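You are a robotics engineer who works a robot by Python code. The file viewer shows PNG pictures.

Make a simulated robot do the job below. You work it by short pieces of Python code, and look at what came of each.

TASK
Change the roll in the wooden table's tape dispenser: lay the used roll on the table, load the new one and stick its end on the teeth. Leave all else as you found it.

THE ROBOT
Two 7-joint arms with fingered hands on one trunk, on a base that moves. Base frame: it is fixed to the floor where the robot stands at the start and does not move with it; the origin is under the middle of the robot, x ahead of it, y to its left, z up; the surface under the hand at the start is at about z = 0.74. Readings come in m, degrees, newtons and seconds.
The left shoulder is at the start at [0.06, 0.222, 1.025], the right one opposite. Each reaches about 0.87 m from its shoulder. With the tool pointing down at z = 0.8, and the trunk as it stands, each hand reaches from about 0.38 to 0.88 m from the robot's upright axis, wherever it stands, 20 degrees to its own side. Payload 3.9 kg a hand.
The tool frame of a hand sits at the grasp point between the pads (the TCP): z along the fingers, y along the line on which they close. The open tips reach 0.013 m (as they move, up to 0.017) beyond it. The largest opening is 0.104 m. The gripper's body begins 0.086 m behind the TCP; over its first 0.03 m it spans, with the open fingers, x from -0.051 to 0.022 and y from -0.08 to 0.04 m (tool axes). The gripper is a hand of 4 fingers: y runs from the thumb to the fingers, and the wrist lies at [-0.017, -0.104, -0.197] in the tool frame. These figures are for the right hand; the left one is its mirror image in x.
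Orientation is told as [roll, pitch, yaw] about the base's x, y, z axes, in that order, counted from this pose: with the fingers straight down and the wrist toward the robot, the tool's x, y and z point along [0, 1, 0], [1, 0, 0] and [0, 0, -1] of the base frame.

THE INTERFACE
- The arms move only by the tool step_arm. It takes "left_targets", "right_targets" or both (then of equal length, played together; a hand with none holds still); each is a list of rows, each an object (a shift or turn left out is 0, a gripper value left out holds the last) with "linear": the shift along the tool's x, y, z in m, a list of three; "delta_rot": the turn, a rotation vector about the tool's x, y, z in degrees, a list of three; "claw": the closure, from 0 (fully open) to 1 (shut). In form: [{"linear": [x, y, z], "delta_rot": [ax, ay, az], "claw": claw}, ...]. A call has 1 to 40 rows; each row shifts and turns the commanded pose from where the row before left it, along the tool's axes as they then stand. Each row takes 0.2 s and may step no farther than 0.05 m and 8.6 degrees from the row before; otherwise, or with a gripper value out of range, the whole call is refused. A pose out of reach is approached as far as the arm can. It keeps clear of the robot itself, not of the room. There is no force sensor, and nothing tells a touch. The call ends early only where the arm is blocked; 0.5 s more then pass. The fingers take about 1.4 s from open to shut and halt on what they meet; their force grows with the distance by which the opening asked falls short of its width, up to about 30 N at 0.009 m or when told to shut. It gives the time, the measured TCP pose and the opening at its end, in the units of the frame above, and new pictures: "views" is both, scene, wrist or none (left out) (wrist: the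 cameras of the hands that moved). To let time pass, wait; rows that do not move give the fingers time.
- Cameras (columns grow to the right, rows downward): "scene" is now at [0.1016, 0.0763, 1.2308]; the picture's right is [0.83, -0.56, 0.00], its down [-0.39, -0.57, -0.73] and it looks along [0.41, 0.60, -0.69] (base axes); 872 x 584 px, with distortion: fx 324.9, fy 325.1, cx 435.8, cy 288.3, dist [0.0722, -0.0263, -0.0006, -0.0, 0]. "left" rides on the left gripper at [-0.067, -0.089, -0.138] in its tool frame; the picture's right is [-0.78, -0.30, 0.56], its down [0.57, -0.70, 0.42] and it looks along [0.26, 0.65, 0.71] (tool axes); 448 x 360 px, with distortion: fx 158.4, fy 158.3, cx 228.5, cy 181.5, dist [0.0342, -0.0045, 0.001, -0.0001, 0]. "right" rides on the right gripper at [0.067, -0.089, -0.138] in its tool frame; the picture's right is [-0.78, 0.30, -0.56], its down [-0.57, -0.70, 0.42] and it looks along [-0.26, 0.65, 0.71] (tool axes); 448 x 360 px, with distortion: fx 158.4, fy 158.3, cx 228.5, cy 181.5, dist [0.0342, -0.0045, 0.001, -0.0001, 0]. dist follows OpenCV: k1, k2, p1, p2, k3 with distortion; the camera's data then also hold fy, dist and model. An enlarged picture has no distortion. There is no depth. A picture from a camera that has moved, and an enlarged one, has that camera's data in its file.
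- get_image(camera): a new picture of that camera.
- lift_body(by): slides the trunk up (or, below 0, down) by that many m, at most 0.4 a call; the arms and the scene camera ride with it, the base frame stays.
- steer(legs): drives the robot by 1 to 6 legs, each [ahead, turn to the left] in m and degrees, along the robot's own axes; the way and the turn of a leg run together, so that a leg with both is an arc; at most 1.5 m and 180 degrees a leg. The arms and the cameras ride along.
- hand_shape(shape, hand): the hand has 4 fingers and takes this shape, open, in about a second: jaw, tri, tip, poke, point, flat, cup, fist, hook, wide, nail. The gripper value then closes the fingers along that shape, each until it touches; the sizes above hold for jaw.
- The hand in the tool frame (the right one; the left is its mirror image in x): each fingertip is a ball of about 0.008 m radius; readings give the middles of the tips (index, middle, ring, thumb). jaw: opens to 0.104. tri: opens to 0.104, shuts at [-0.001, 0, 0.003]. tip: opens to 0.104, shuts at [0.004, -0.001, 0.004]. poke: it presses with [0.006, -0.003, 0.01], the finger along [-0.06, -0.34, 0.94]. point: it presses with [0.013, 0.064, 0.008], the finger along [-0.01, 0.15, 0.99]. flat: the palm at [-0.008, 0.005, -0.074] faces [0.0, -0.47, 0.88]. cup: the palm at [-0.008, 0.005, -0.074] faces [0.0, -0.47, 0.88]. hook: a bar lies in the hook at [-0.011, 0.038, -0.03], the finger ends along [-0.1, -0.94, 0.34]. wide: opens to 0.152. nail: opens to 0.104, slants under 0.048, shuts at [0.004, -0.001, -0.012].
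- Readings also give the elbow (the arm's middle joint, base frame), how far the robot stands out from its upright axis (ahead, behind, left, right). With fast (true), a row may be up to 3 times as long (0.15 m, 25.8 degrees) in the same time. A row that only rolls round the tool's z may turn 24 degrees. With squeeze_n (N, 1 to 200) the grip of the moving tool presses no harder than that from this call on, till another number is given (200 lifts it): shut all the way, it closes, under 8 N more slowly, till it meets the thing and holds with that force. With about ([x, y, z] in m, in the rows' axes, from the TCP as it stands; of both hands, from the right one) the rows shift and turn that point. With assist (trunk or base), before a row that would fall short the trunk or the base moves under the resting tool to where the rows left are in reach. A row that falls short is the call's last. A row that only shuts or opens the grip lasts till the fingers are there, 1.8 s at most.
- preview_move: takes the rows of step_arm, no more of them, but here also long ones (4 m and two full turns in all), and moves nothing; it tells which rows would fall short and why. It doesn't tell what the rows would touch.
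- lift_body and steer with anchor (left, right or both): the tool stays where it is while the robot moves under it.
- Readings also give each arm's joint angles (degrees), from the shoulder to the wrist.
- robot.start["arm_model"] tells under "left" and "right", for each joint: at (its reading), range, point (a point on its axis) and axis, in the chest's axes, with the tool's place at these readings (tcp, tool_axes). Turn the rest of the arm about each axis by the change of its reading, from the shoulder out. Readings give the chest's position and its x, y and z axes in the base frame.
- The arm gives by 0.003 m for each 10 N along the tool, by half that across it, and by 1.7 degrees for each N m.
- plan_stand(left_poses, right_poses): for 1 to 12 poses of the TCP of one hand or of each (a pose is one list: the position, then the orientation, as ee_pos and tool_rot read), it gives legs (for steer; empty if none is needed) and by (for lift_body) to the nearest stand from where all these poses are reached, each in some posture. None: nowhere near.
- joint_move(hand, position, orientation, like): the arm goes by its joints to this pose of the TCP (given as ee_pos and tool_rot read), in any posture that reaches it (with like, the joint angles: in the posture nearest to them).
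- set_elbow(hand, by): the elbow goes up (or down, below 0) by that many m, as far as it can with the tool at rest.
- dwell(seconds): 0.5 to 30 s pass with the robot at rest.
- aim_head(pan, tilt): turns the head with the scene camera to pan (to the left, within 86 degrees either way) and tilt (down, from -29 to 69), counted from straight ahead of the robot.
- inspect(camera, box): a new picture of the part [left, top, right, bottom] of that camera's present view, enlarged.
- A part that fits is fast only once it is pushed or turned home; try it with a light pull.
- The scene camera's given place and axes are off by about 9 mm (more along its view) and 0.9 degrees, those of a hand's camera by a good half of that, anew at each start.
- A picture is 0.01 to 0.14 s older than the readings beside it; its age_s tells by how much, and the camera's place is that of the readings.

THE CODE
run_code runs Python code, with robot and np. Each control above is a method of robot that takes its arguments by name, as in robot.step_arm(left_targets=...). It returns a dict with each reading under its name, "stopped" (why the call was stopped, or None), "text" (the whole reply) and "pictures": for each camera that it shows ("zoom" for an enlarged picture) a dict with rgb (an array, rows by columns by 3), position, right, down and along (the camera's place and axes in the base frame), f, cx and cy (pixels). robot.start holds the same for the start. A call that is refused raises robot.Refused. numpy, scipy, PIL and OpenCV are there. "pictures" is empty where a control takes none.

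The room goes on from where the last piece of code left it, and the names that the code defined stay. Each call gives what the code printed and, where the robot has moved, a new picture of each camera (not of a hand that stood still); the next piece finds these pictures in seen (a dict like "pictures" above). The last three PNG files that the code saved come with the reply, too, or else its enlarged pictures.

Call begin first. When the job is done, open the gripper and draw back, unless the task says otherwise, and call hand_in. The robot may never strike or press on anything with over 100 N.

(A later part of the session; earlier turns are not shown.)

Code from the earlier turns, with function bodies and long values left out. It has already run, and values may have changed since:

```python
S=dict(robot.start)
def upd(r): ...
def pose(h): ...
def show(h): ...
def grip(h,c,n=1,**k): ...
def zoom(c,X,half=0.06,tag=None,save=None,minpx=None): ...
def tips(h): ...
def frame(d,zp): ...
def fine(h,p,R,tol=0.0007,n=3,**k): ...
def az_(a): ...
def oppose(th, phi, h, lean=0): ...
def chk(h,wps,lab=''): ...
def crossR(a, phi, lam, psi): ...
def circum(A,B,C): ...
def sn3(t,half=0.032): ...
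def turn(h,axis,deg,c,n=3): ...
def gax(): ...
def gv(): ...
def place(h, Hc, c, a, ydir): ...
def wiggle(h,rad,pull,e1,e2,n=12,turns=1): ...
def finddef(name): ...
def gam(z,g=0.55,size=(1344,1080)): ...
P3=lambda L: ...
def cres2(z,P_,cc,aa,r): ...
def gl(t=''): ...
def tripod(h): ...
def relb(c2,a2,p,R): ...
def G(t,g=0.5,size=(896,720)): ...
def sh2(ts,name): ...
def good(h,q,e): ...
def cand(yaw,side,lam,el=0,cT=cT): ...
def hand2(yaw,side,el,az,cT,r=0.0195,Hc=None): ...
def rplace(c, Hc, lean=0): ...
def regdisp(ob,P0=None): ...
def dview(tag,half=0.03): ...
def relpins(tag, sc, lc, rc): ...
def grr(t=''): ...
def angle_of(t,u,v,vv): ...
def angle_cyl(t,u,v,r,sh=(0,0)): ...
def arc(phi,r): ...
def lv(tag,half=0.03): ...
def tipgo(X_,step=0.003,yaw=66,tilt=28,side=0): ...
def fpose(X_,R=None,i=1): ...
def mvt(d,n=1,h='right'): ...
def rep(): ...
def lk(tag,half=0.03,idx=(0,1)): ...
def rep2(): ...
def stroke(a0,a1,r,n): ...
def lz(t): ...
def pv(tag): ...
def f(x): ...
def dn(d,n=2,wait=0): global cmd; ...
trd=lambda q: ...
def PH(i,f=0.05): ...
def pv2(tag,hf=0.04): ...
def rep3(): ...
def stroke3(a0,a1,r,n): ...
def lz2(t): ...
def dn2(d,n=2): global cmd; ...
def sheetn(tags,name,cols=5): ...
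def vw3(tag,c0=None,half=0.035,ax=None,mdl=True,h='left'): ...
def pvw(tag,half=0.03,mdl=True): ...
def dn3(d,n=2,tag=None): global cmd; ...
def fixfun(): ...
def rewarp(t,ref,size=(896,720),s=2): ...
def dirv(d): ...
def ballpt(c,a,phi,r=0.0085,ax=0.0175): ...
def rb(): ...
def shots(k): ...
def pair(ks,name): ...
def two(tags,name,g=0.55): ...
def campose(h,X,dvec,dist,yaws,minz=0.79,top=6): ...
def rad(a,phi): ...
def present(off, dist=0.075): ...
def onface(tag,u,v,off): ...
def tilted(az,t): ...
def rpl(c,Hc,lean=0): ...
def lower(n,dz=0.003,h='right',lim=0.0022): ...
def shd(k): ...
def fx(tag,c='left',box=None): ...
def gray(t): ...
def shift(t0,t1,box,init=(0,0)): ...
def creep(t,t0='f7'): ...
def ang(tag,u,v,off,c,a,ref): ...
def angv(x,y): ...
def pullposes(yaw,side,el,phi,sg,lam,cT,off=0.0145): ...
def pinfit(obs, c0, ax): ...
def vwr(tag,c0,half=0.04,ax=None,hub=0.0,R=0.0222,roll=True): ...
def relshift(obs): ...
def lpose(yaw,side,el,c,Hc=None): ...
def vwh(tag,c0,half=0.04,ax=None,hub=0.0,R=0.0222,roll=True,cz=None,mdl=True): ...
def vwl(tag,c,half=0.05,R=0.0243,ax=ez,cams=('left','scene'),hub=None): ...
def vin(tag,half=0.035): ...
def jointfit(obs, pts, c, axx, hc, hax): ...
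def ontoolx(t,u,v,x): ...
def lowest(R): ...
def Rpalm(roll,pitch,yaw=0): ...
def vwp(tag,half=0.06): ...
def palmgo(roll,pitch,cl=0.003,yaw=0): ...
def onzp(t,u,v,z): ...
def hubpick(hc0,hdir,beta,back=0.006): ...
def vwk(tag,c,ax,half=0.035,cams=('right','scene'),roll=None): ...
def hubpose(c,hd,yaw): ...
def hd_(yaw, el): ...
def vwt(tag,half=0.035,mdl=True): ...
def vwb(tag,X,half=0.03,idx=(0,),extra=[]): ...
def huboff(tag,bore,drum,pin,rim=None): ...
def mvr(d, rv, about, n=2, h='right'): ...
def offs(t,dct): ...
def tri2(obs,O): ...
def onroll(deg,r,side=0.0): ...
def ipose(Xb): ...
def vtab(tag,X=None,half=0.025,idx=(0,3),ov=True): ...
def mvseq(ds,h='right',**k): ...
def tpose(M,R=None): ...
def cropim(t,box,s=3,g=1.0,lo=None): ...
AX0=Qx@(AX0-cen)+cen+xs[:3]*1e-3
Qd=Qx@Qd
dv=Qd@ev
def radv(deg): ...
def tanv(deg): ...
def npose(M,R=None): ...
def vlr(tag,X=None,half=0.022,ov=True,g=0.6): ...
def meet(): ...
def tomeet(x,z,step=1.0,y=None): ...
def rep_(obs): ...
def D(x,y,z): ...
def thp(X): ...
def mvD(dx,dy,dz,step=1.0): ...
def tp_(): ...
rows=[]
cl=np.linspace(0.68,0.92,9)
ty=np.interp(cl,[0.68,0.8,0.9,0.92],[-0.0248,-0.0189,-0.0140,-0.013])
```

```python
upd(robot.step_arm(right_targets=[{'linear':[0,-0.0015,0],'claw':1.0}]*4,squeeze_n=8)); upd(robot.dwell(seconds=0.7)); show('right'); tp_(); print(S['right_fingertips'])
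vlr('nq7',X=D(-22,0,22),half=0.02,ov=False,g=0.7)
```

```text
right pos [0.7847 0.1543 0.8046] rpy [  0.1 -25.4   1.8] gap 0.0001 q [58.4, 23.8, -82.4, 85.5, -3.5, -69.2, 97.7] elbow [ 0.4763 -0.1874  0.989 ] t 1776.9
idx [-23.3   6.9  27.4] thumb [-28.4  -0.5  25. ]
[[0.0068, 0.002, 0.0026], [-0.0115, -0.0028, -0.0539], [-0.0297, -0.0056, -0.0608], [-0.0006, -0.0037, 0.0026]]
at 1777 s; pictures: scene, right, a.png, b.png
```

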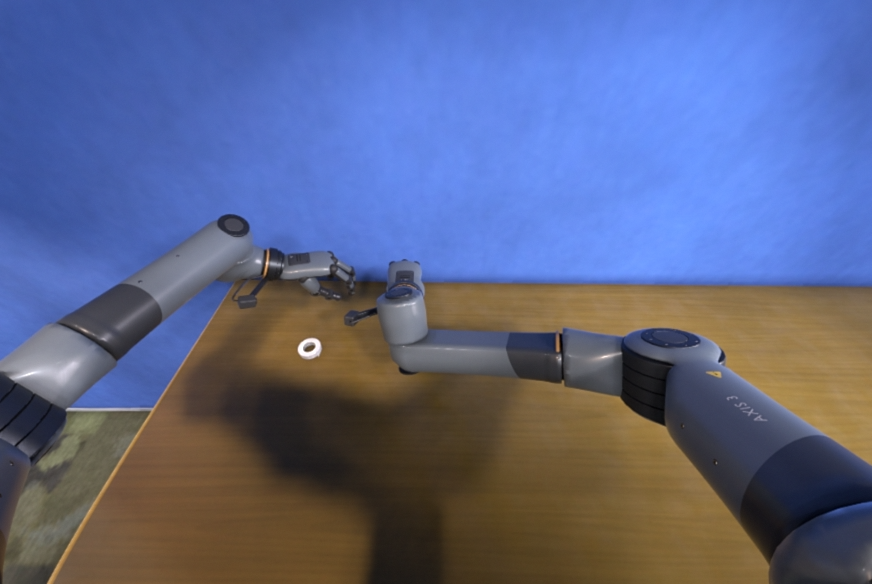

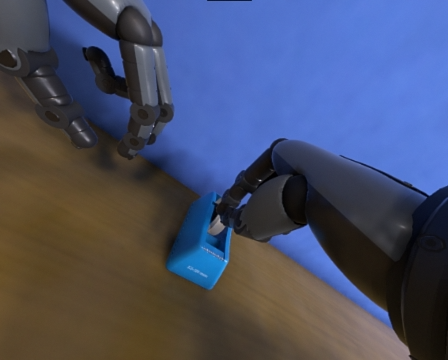

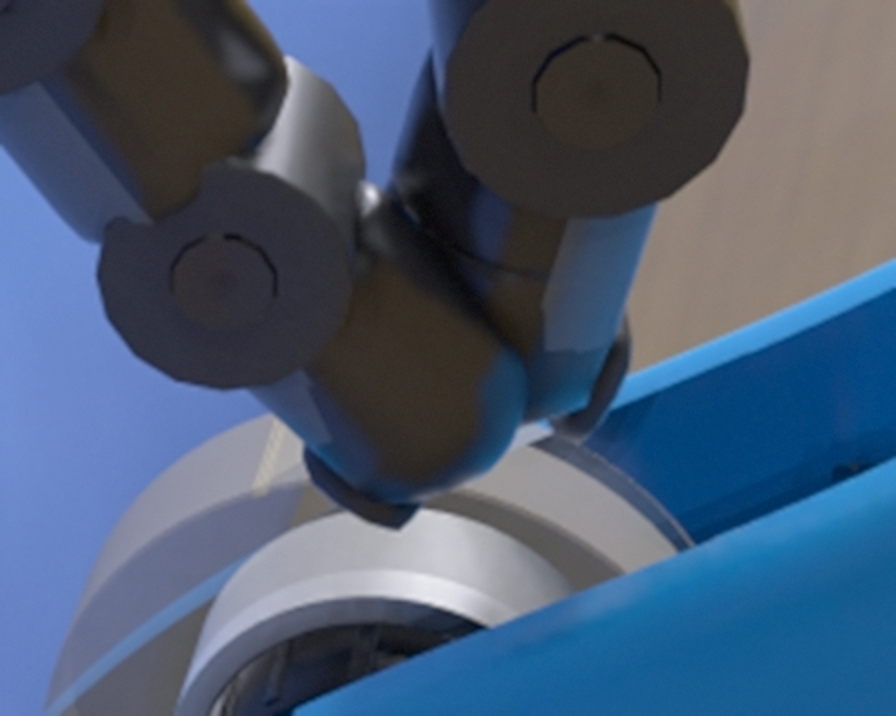

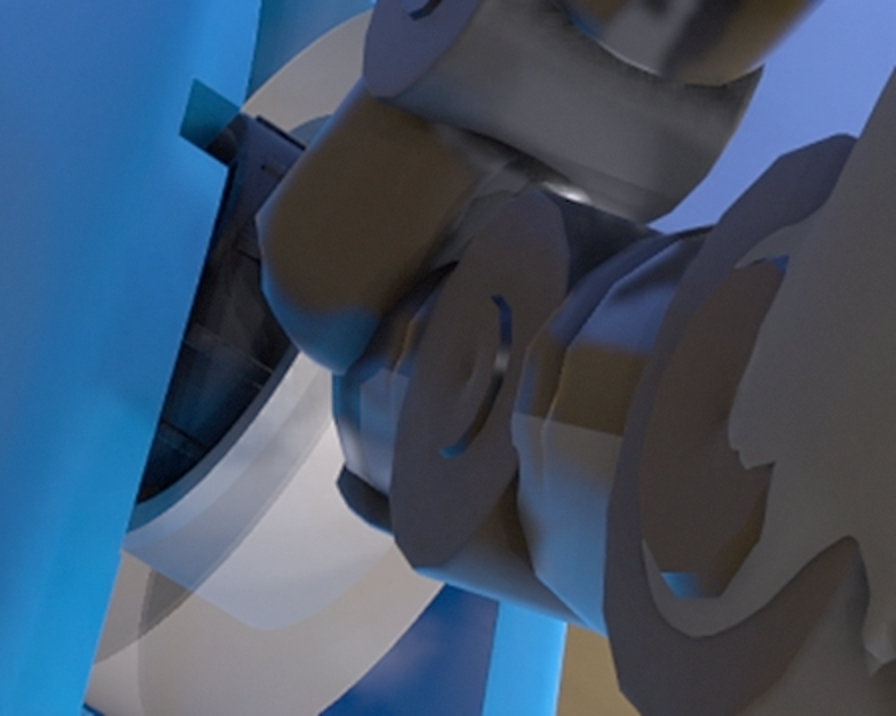

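```python
mvD(-4,-0.5,-3.5,1); mvD(-4,-0.5,-4,1); tp_()
vlr('nq8',X=D(-26,0,19),half=0.02,ov=False,g=0.7)
```

```text
idx [-31.4   7.3  18.9] thumb [-34.6   0.2  18.6]
at 1780 s; pictures: scene, right, a.png, b.png
```

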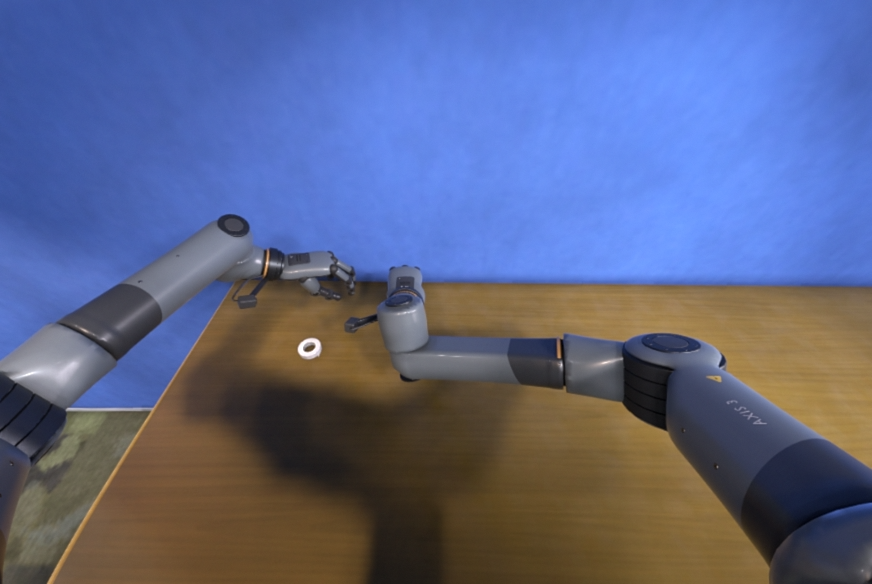

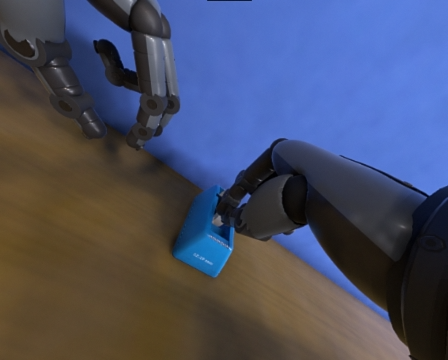

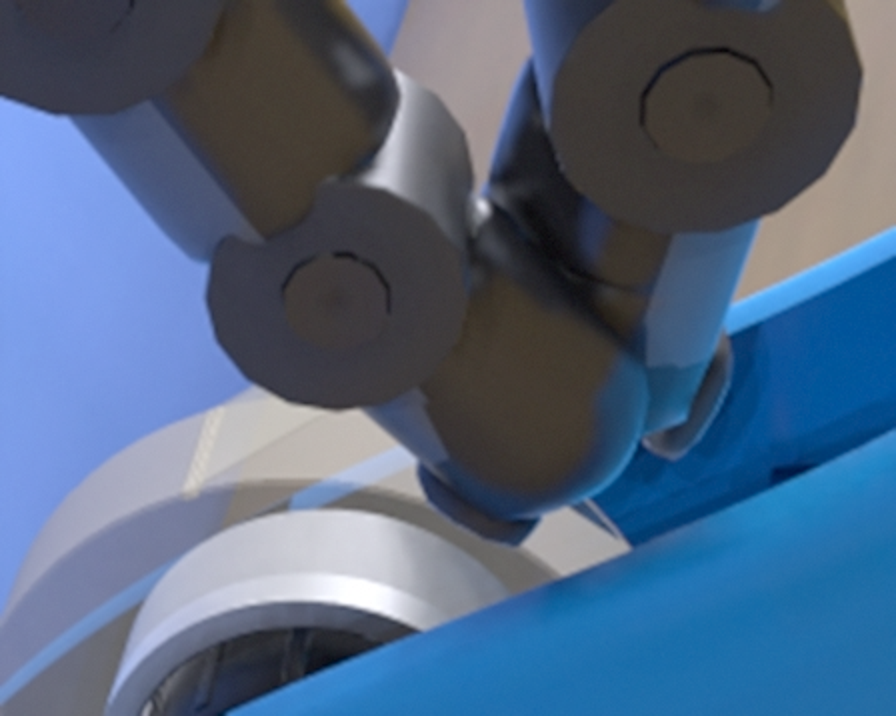

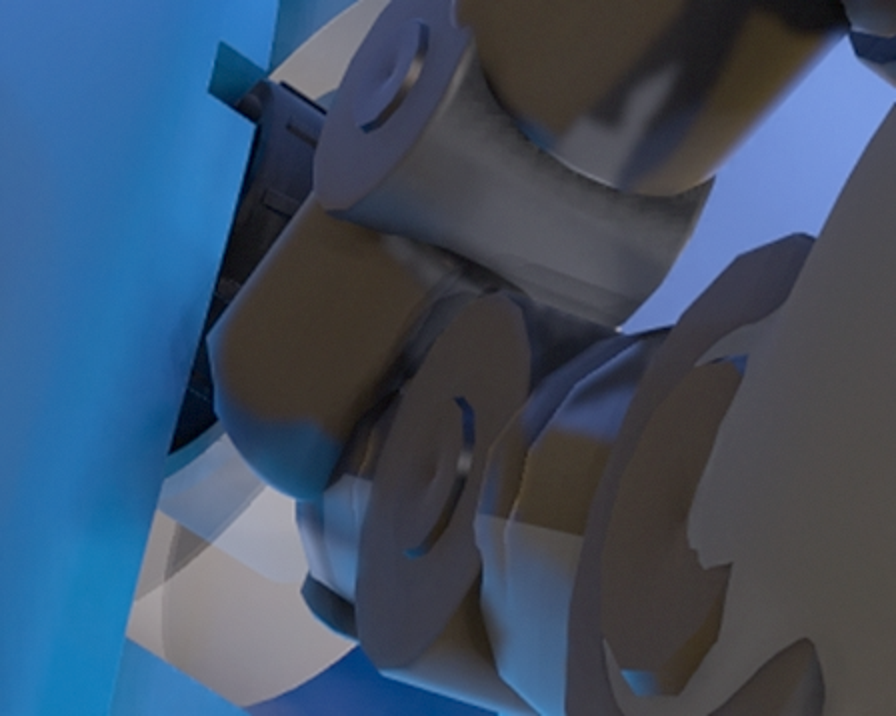

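```python
upd(robot.step_arm(right_targets=[{'linear':list(map(float,pose('right')[1].T@(Qd@np.array([-0.001,0,0]))))}]*8,squeeze_n=6)); tp_(); print(S['right_fingertips'])
vlr('nq9',X=D(-26,0,19),half=0.024,ov=True,g=0.7)
```

```text
idx [-38.5   5.8  18.1] thumb [-42.8  -2.3  17.2]
[[0.0068, 0.0022, 0.0036], [-0.0108, -0.0022, -0.0573], [-0.0293, -0.0039, -0.0639], [-0.0012, -0.0022, 0.0025]]
at 1782 s; pictures: scene, right, a.png, b.png
```

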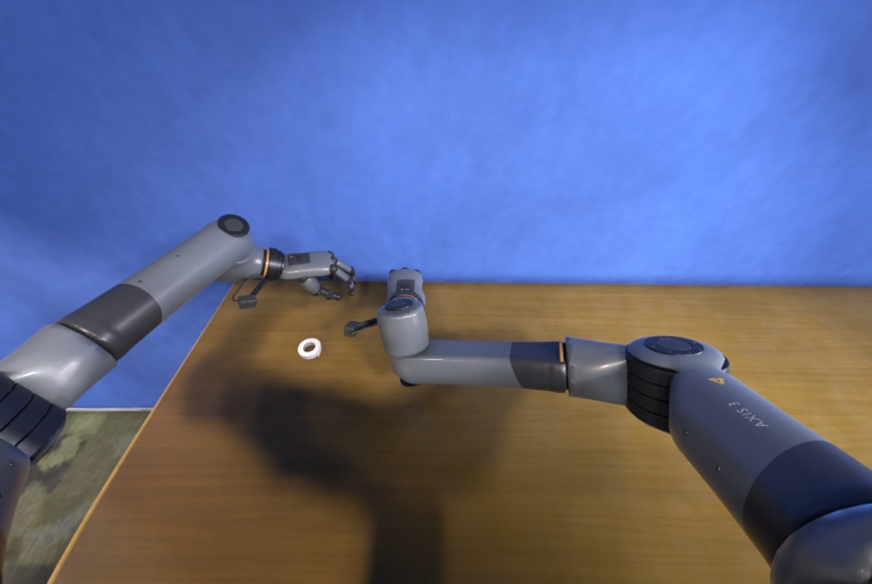

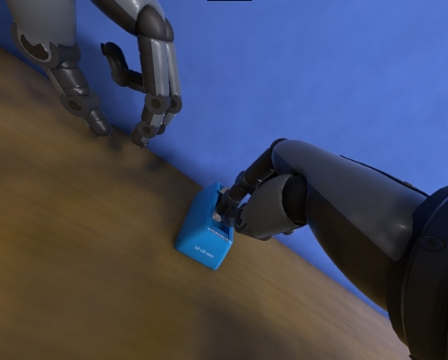

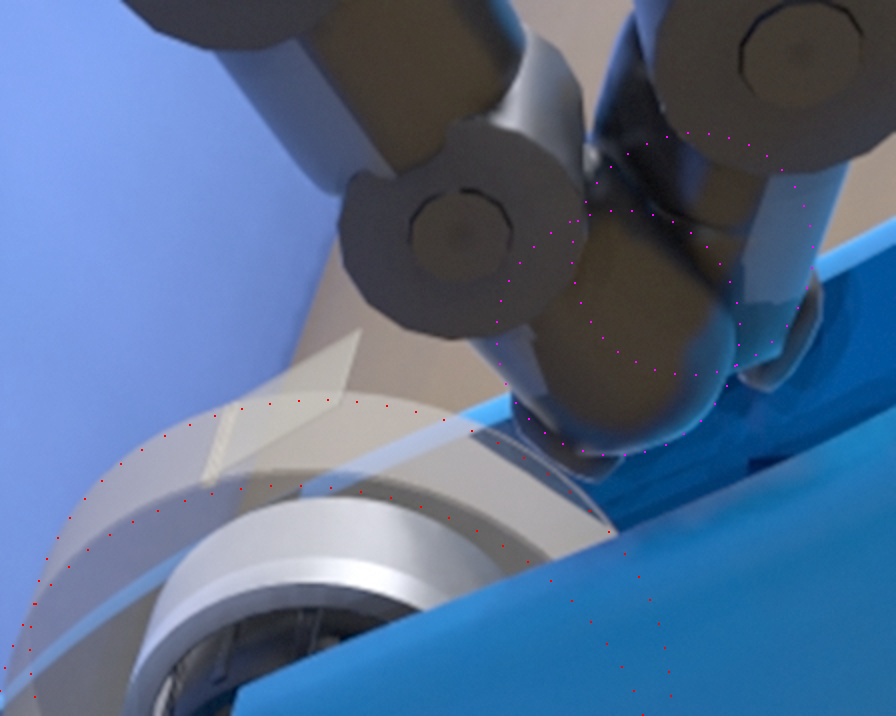

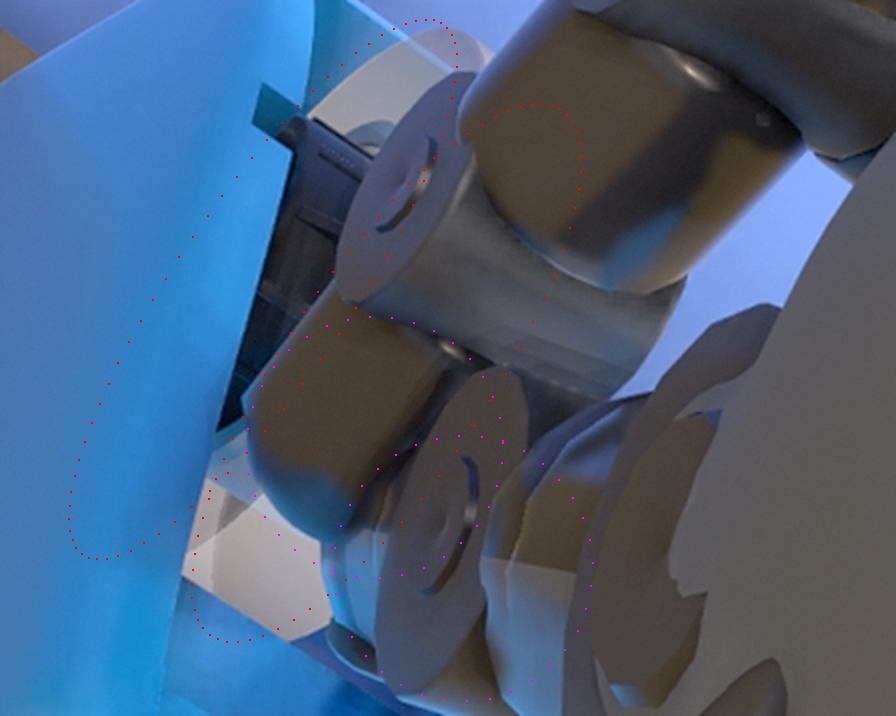

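```python
mvD(-3,0,8,2); mvD(0,0,30,6)
grip('right',0.6,1,squeeze_n=15)
upd(robot.hand_shape(shape='tri',hand='right')); S['right_shape']='tri'
TRI={}
for c_ in (0.6,0.7,0.8,0.9,1.0):
    grip('right',c_,1,squeeze_n=15); upd(robot.dwell(seconds=0.6)); TRI[c_]=np.array(S['right_fingertips']); print(c_,S['right_fingertips'])
p,R=pose('right'); zoom('left',p,0.03,'tr1l',minpx=13); zoom('right',p,0.03,'tr1r',minpx=13)
zoom('left',D(-12,0,20),0.024,'tr2l',minpx=13); zoom('right',D(-12,0,20),0.024,'tr2r',minpx=13)
two(['tr1l','tr1r','tr2l','tr2r'],'a.png',0.65)
```

```text
0.6 [[0.0086, 0.0286, 0.0037], [-0.0108, 0.0279, 0.0041], [-0.0297, -0.0064, -0.0528], [0.0, -0.0295, 0.0022]]
0.7 [[0.0101, 0.0229, 0.0038], [-0.0113, 0.0241, 0.005], [-0.0303, -0.0073, -0.054], [-0.0008, -0.0236, 0.0027]]
0.8 [[0.0085, 0.0187, 0.0042], [-0.0105, 0.0178, 0.0046], [-0.0305, -0.0076, -0.0537], [-0.0001, -0.0199, 0.0036]]
0.9 [[0.0078, 0.013, 0.0046], [-0.0108, 0.0128, 0.004], [-0.0304, -0.007, -0.0544], [-0.0006, -0.0132, 0.0035]]
1.0 [[0.0072, 0.0065, 0.0033], [-0.0116, 0.0026, 0.0034], [-0.0306, -0.0069, -0.0612], [-0.0006, -0.003, 0.0013]]
at 1795 s; pictures: scene, right, a.png
```

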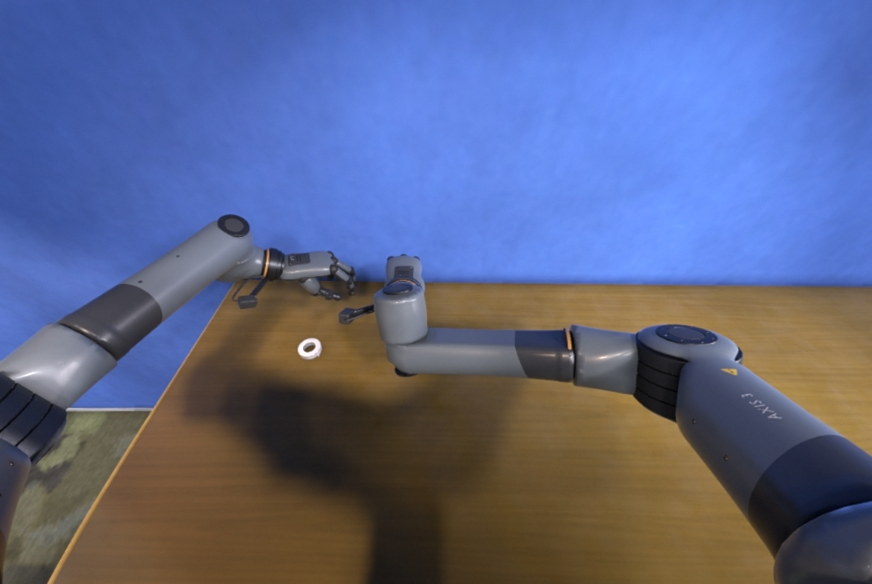

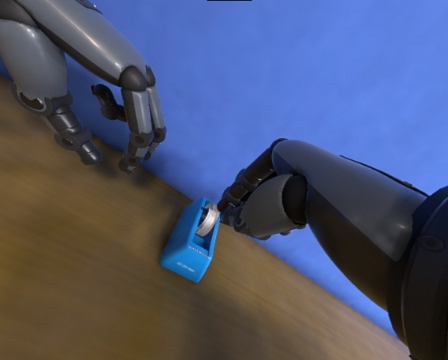

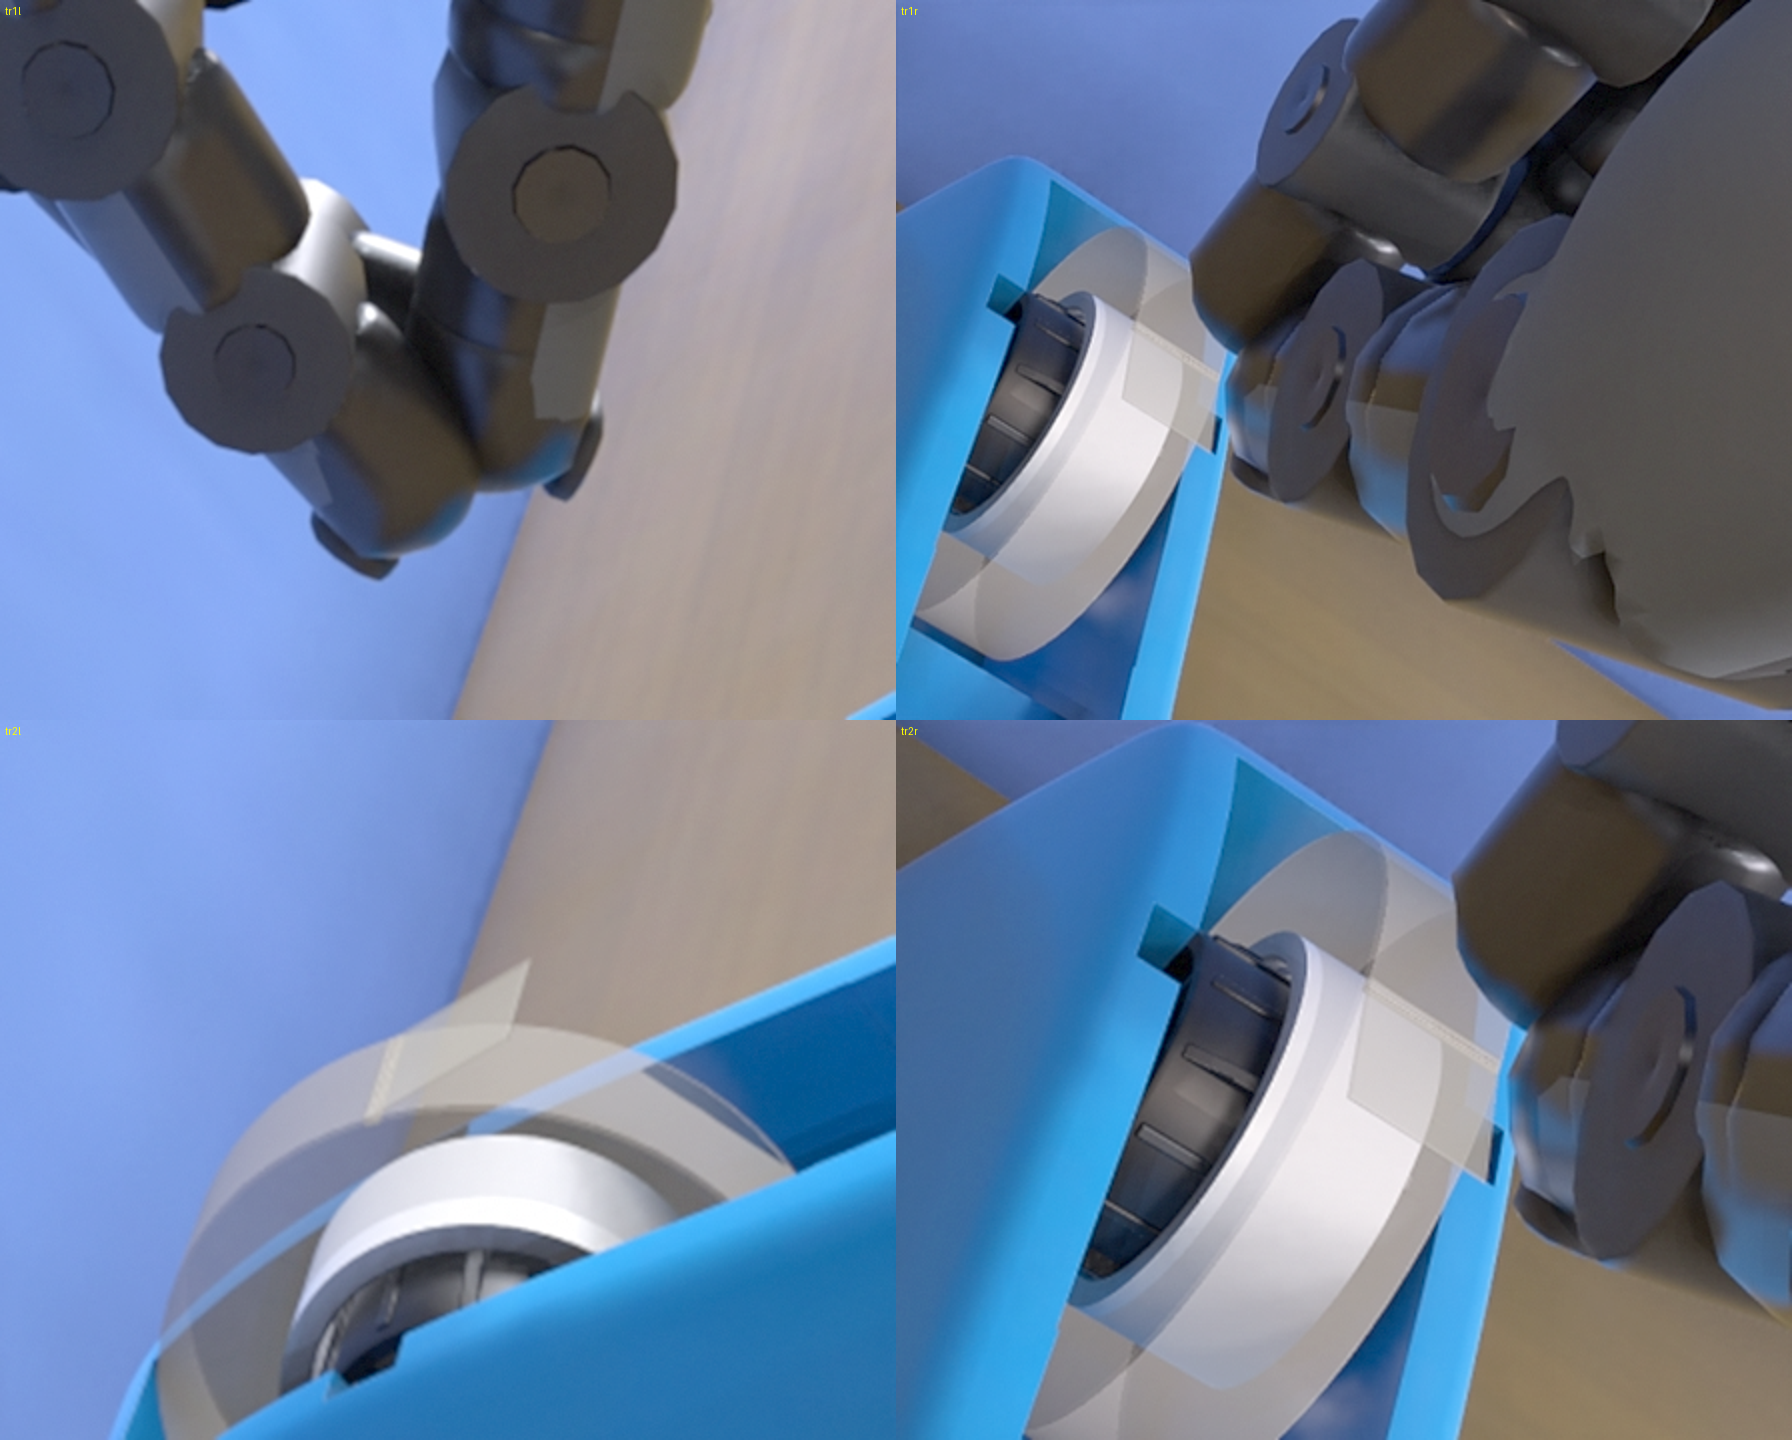

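```python
O={'tr2l':offs('tr2l',dict(SLf=(395,645))),'tr2r':offs('tr2r',dict(SLb=(261,185),SLf=(241,234),A=(342,38)))}
F_=rep_(dict(tipL=[('tr2r',453,378),('tr2l',509,316)],tipR=[('tr2r',592,461),('tr2l',530,237)],rootL=[('tr2r',470,264),('tr2l',369,400)],rootR=[('tr2r',600,343),('tr2l',396,318)]))
grip('right',0.72,1,squeeze_n=15); upd(robot.dwell(seconds=0.5))
M3=np.array([-0.0015,0,0.003]); R3=frame(tanv(-22),-radv(-22))
def p3(M): return M-R3@M3
def tp3():
    t=(np.array(tips('right'))[[0,1,3]]-AX0)@Qd*1e3; print('idx',t[0].round(1),'mid',t[1].round(1),'thumb',t[2].round(1),'r',np.hypot(t[:,0],t[:,2]).round(1)); return t
fine('right',p3(onroll(-22,0.055,-0.0005)),R3,step=0.008)
fine('right',p3(onroll(-22,0.0335,-0.0005)),R3,step=0.004); tp3()
vlr('tq0',X=D(-12,0,27),half=0.03,ov=True,g=0.7)
```

```text
tr2l [[1.4, 5.0]]
tr2r [[6.9, -3.8], [6.1, -4.8], [5.5, -3.5]]
tipL [-18.6   3.   23.4] r 29.9 ang -38.4 [0. 0.]
tipR [-18.2  -8.3  23.4] r 29.7 ang -37.8 [0. 0.]
rootL [-6.8  3.5 23.4] r 24.4 ang -16.3 [0.1 0.1]
rootR [-6.8 -7.5 23.7] r 24.7 ang -16.1 [0. 0.]
right pos [0.7896 0.1548 0.8285] rpy [ -0.  -22.    1.3] gap 0.0288 q [60.1, 24.2, -78.7, 87.6, 3.1, -71.1, 92.4] elbow [ 0.4839 -0.1837  1.0035] t 1799.1
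right pos [0.7971 0.1558 0.8107] rpy [ -0.1 -21.9   1.5] gap 0.0288 q [59.8, 22.8, -80.4, 83.4, 2.1, -68.3, 94.1] elbow [ 0.4808 -0.1765  1.0015] t 1801.9
idx [ 8.7  9.4 39.4] mid [ 7.6 -9.9 39.6] thumb [-33.5   1.   22.9] r [40.3 40.3 40.5]
at 1802 s; pictures: scene, right, a.png, b.png
```

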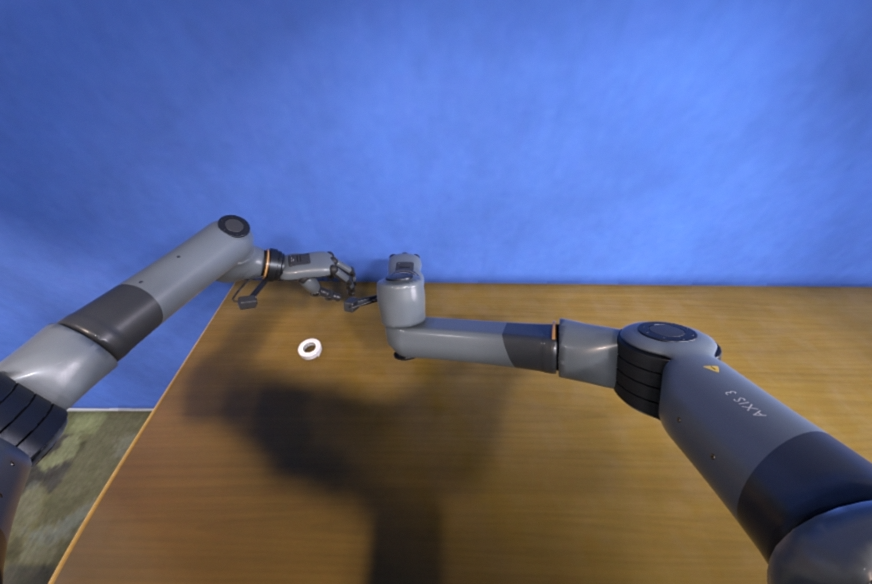

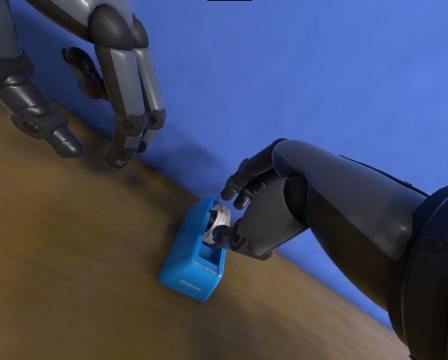

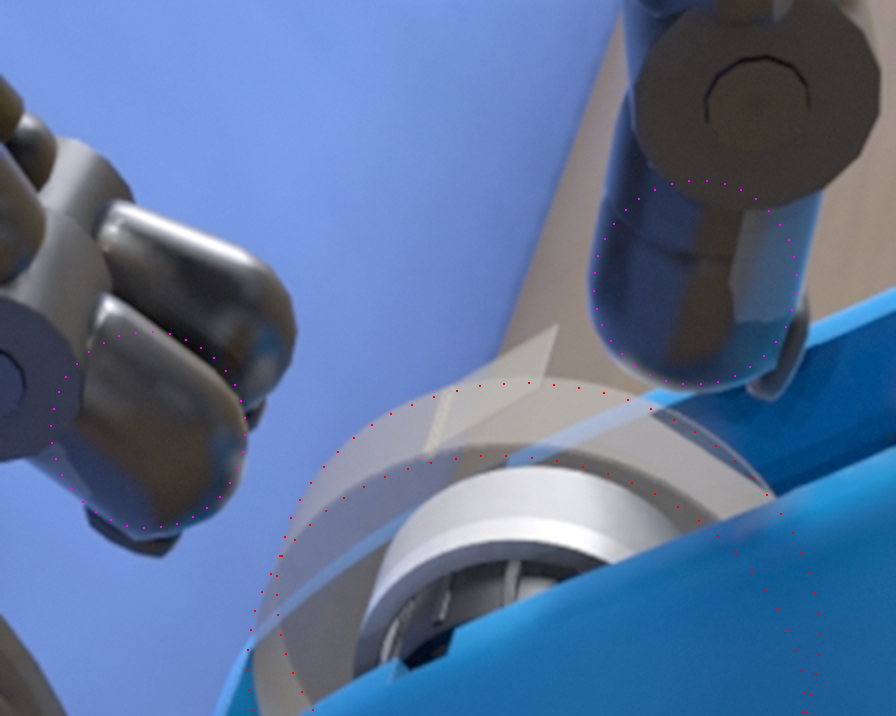

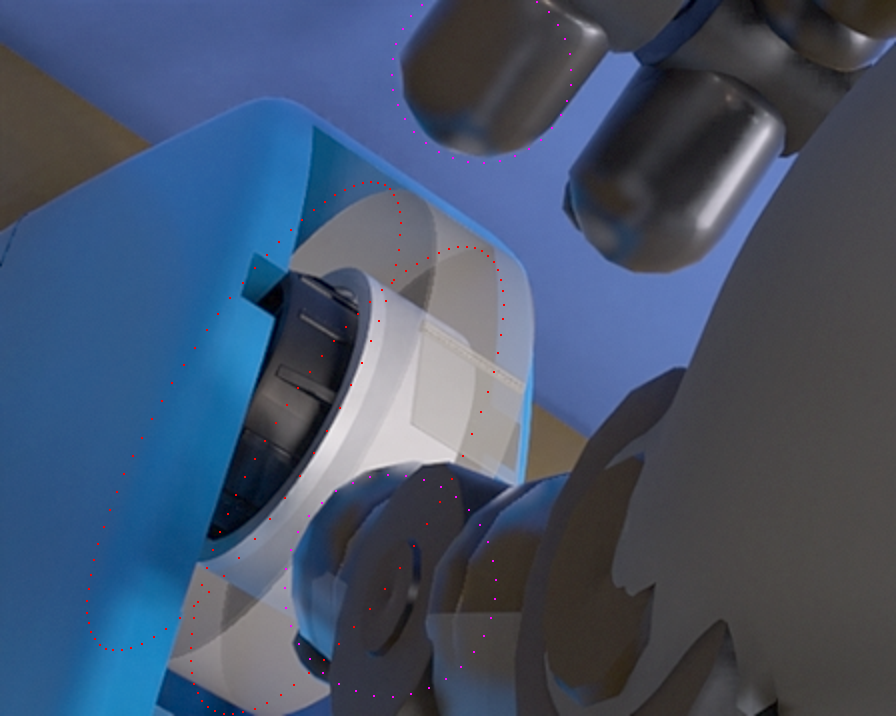

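```python
mvt(-0.002*dv-0.0008*radv(-22),2)
X=D(-13,0,27)
grip('right',0.83,1,squeeze_n=15); upd(robot.dwell(seconds=0.5)); tp3(); zoom('left',X,0.02,'tq1l',minpx=13); zoom('right',X,0.02,'tq1r',minpx=13)
grip('right',0.91,1,squeeze_n=15); upd(robot.dwell(seconds=0.5)); tp3(); zoom('left',X,0.02,'tq2l',minpx=13); zoom('right',X,0.02,'tq2r',minpx=13)
two(['tq1l','tq1r','tq2l','tq2r'],'a.png',0.65)
```

```text
idx [ 2.1  6.1 35.5] mid [  1.9 -12.9  36.1] thumb [-30.1  -1.7  23.3] r [35.5 36.1 38.1]
idx [-2.9  6.3 33.8] mid [ -1.8 -13.   33.9] thumb [-27.4  -2.2  24.6] r [33.9 34.  36.8]
at 1806 s; pictures: scene, right, a.png
```

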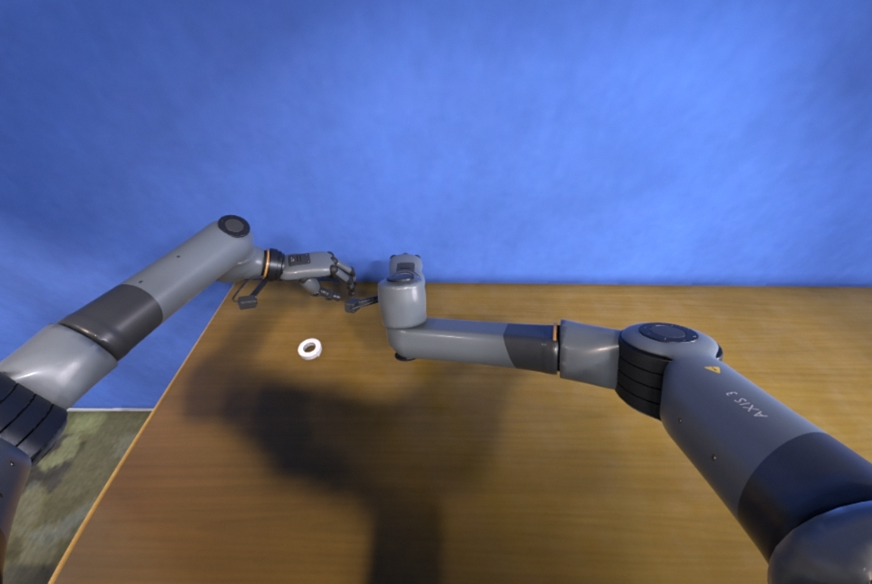

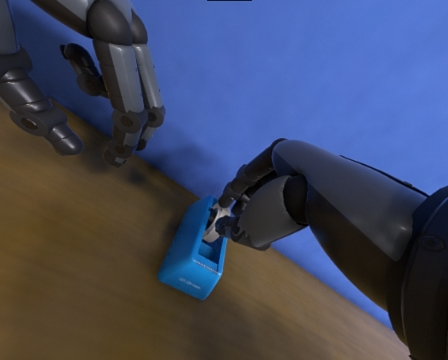

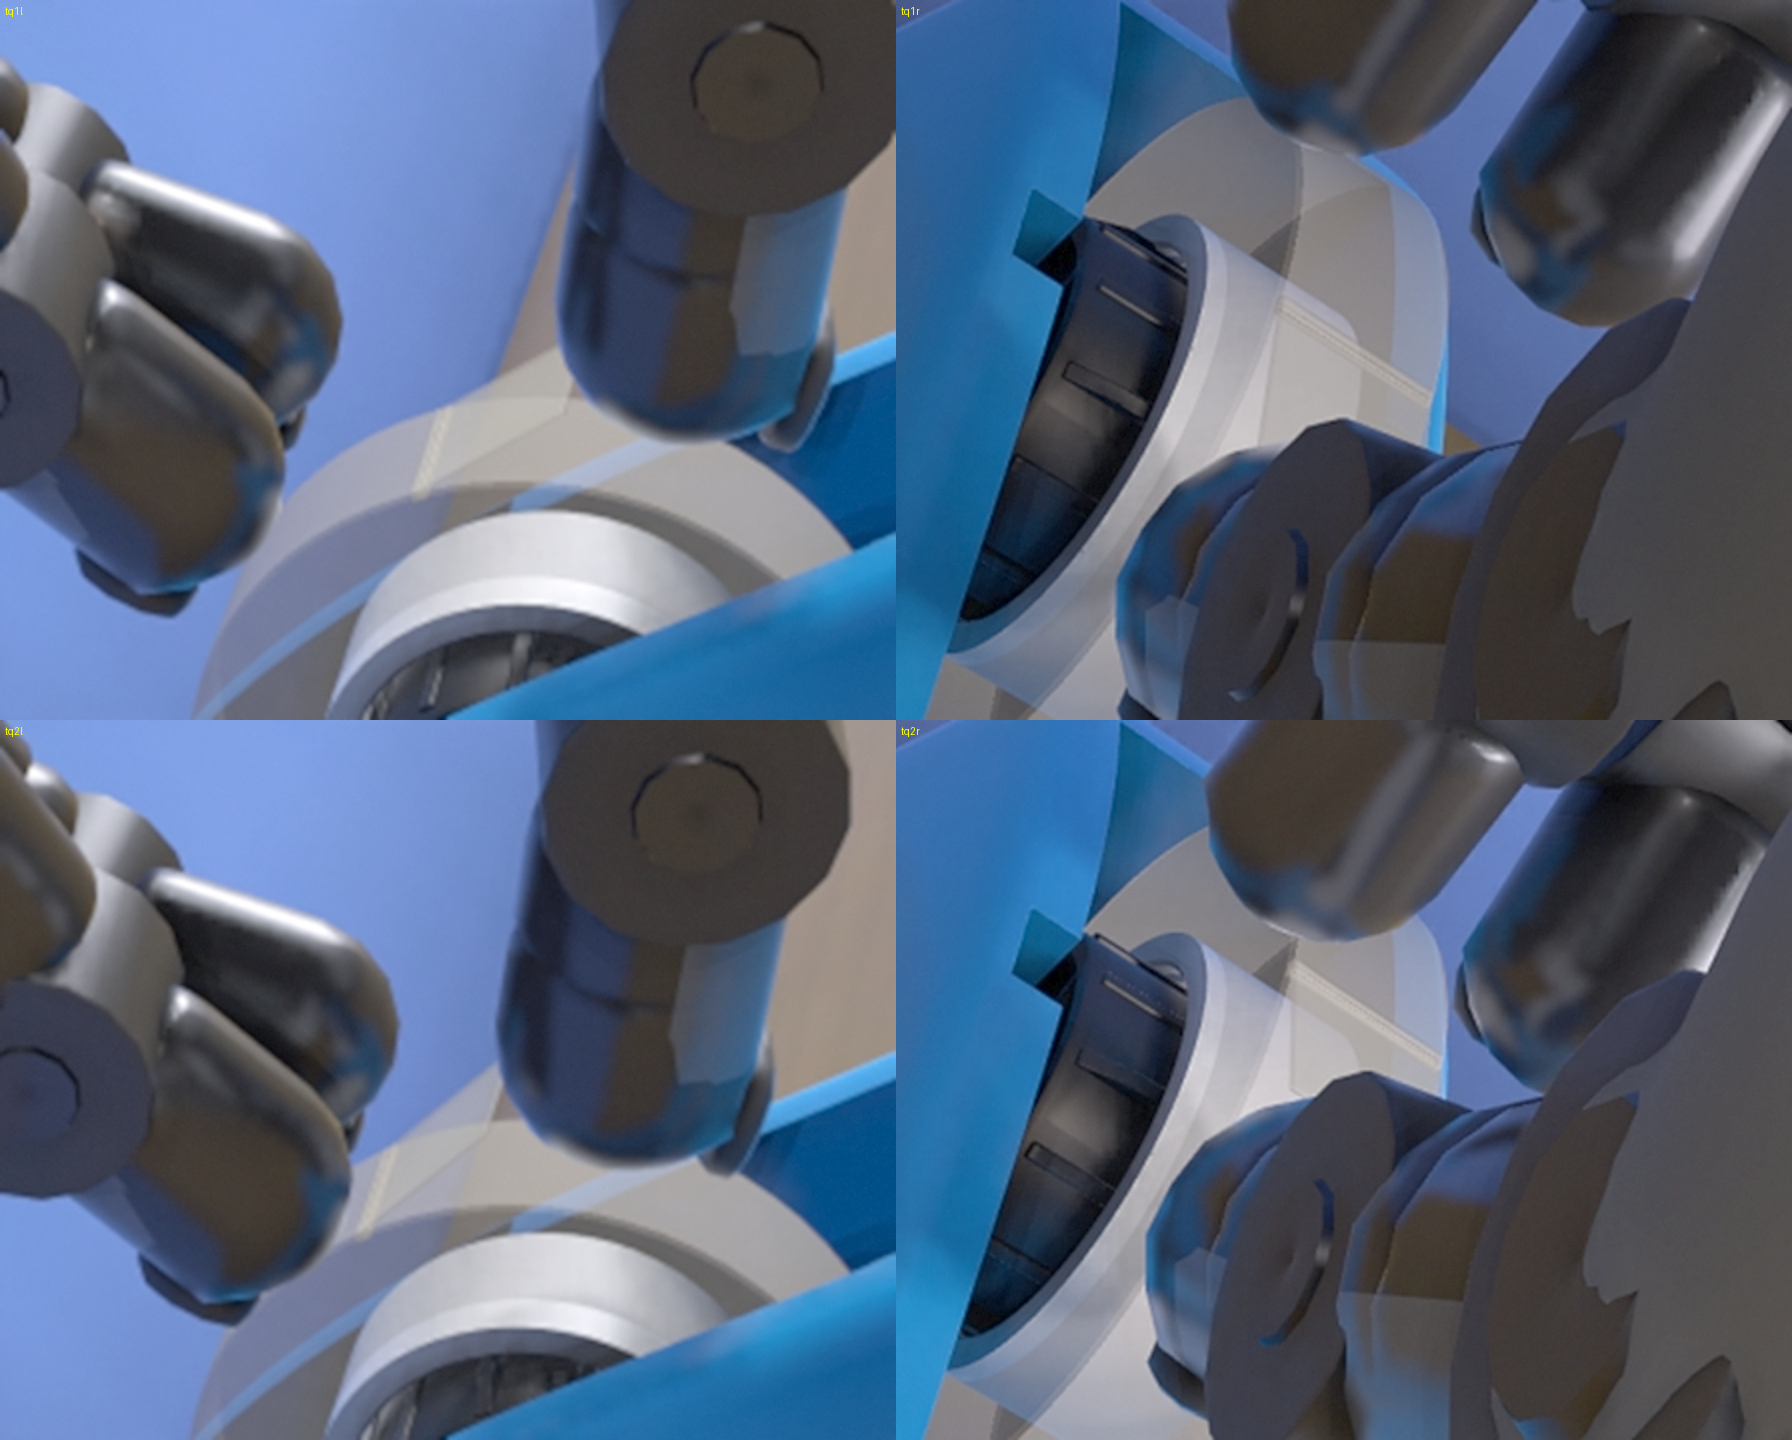

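```python
rows=[]
cl=np.linspace(0.91,0.62,11); ty=np.interp(cl,[0.6,0.7,0.8,0.9,0.91],[-0.0295,-0.0240,-0.0192,-0.0135,-0.013])
for i in range(1,11): rows.append({'linear':[0,-float(ty[i]-ty[i-1]),0],'claw':float(cl[i])})
upd(robot.step_arm(right_targets=rows)); upd(robot.dwell(seconds=0.5)); t=tp3()
X=D(-22,0,20)
zoom('left',X,0.022,'tq3l',minpx=13)
mvD(-5,0.5,-4,1); mvD(-3,0.3,-4,1); tp3()
zoom('left',X,0.022,'tq4l',minpx=13); zoom('right',X,0.022,'tq4r',minpx=13)
two(['tq3l','tq4l','tq4r'],'a.png',0.65)
```

```text
idx [28.   9.6 46.7] mid [ 28.7 -10.3  46.2] thumb [-24.5  -0.1  26.4] r [54.5 54.4 36. ]
idx [19.6  9.9 38.2] mid [ 20.4 -10.   37.7] thumb [-32.9   0.1  17.9] r [43.  42.9 37.4]
at 1812 s; pictures: scene, right, a.png
```

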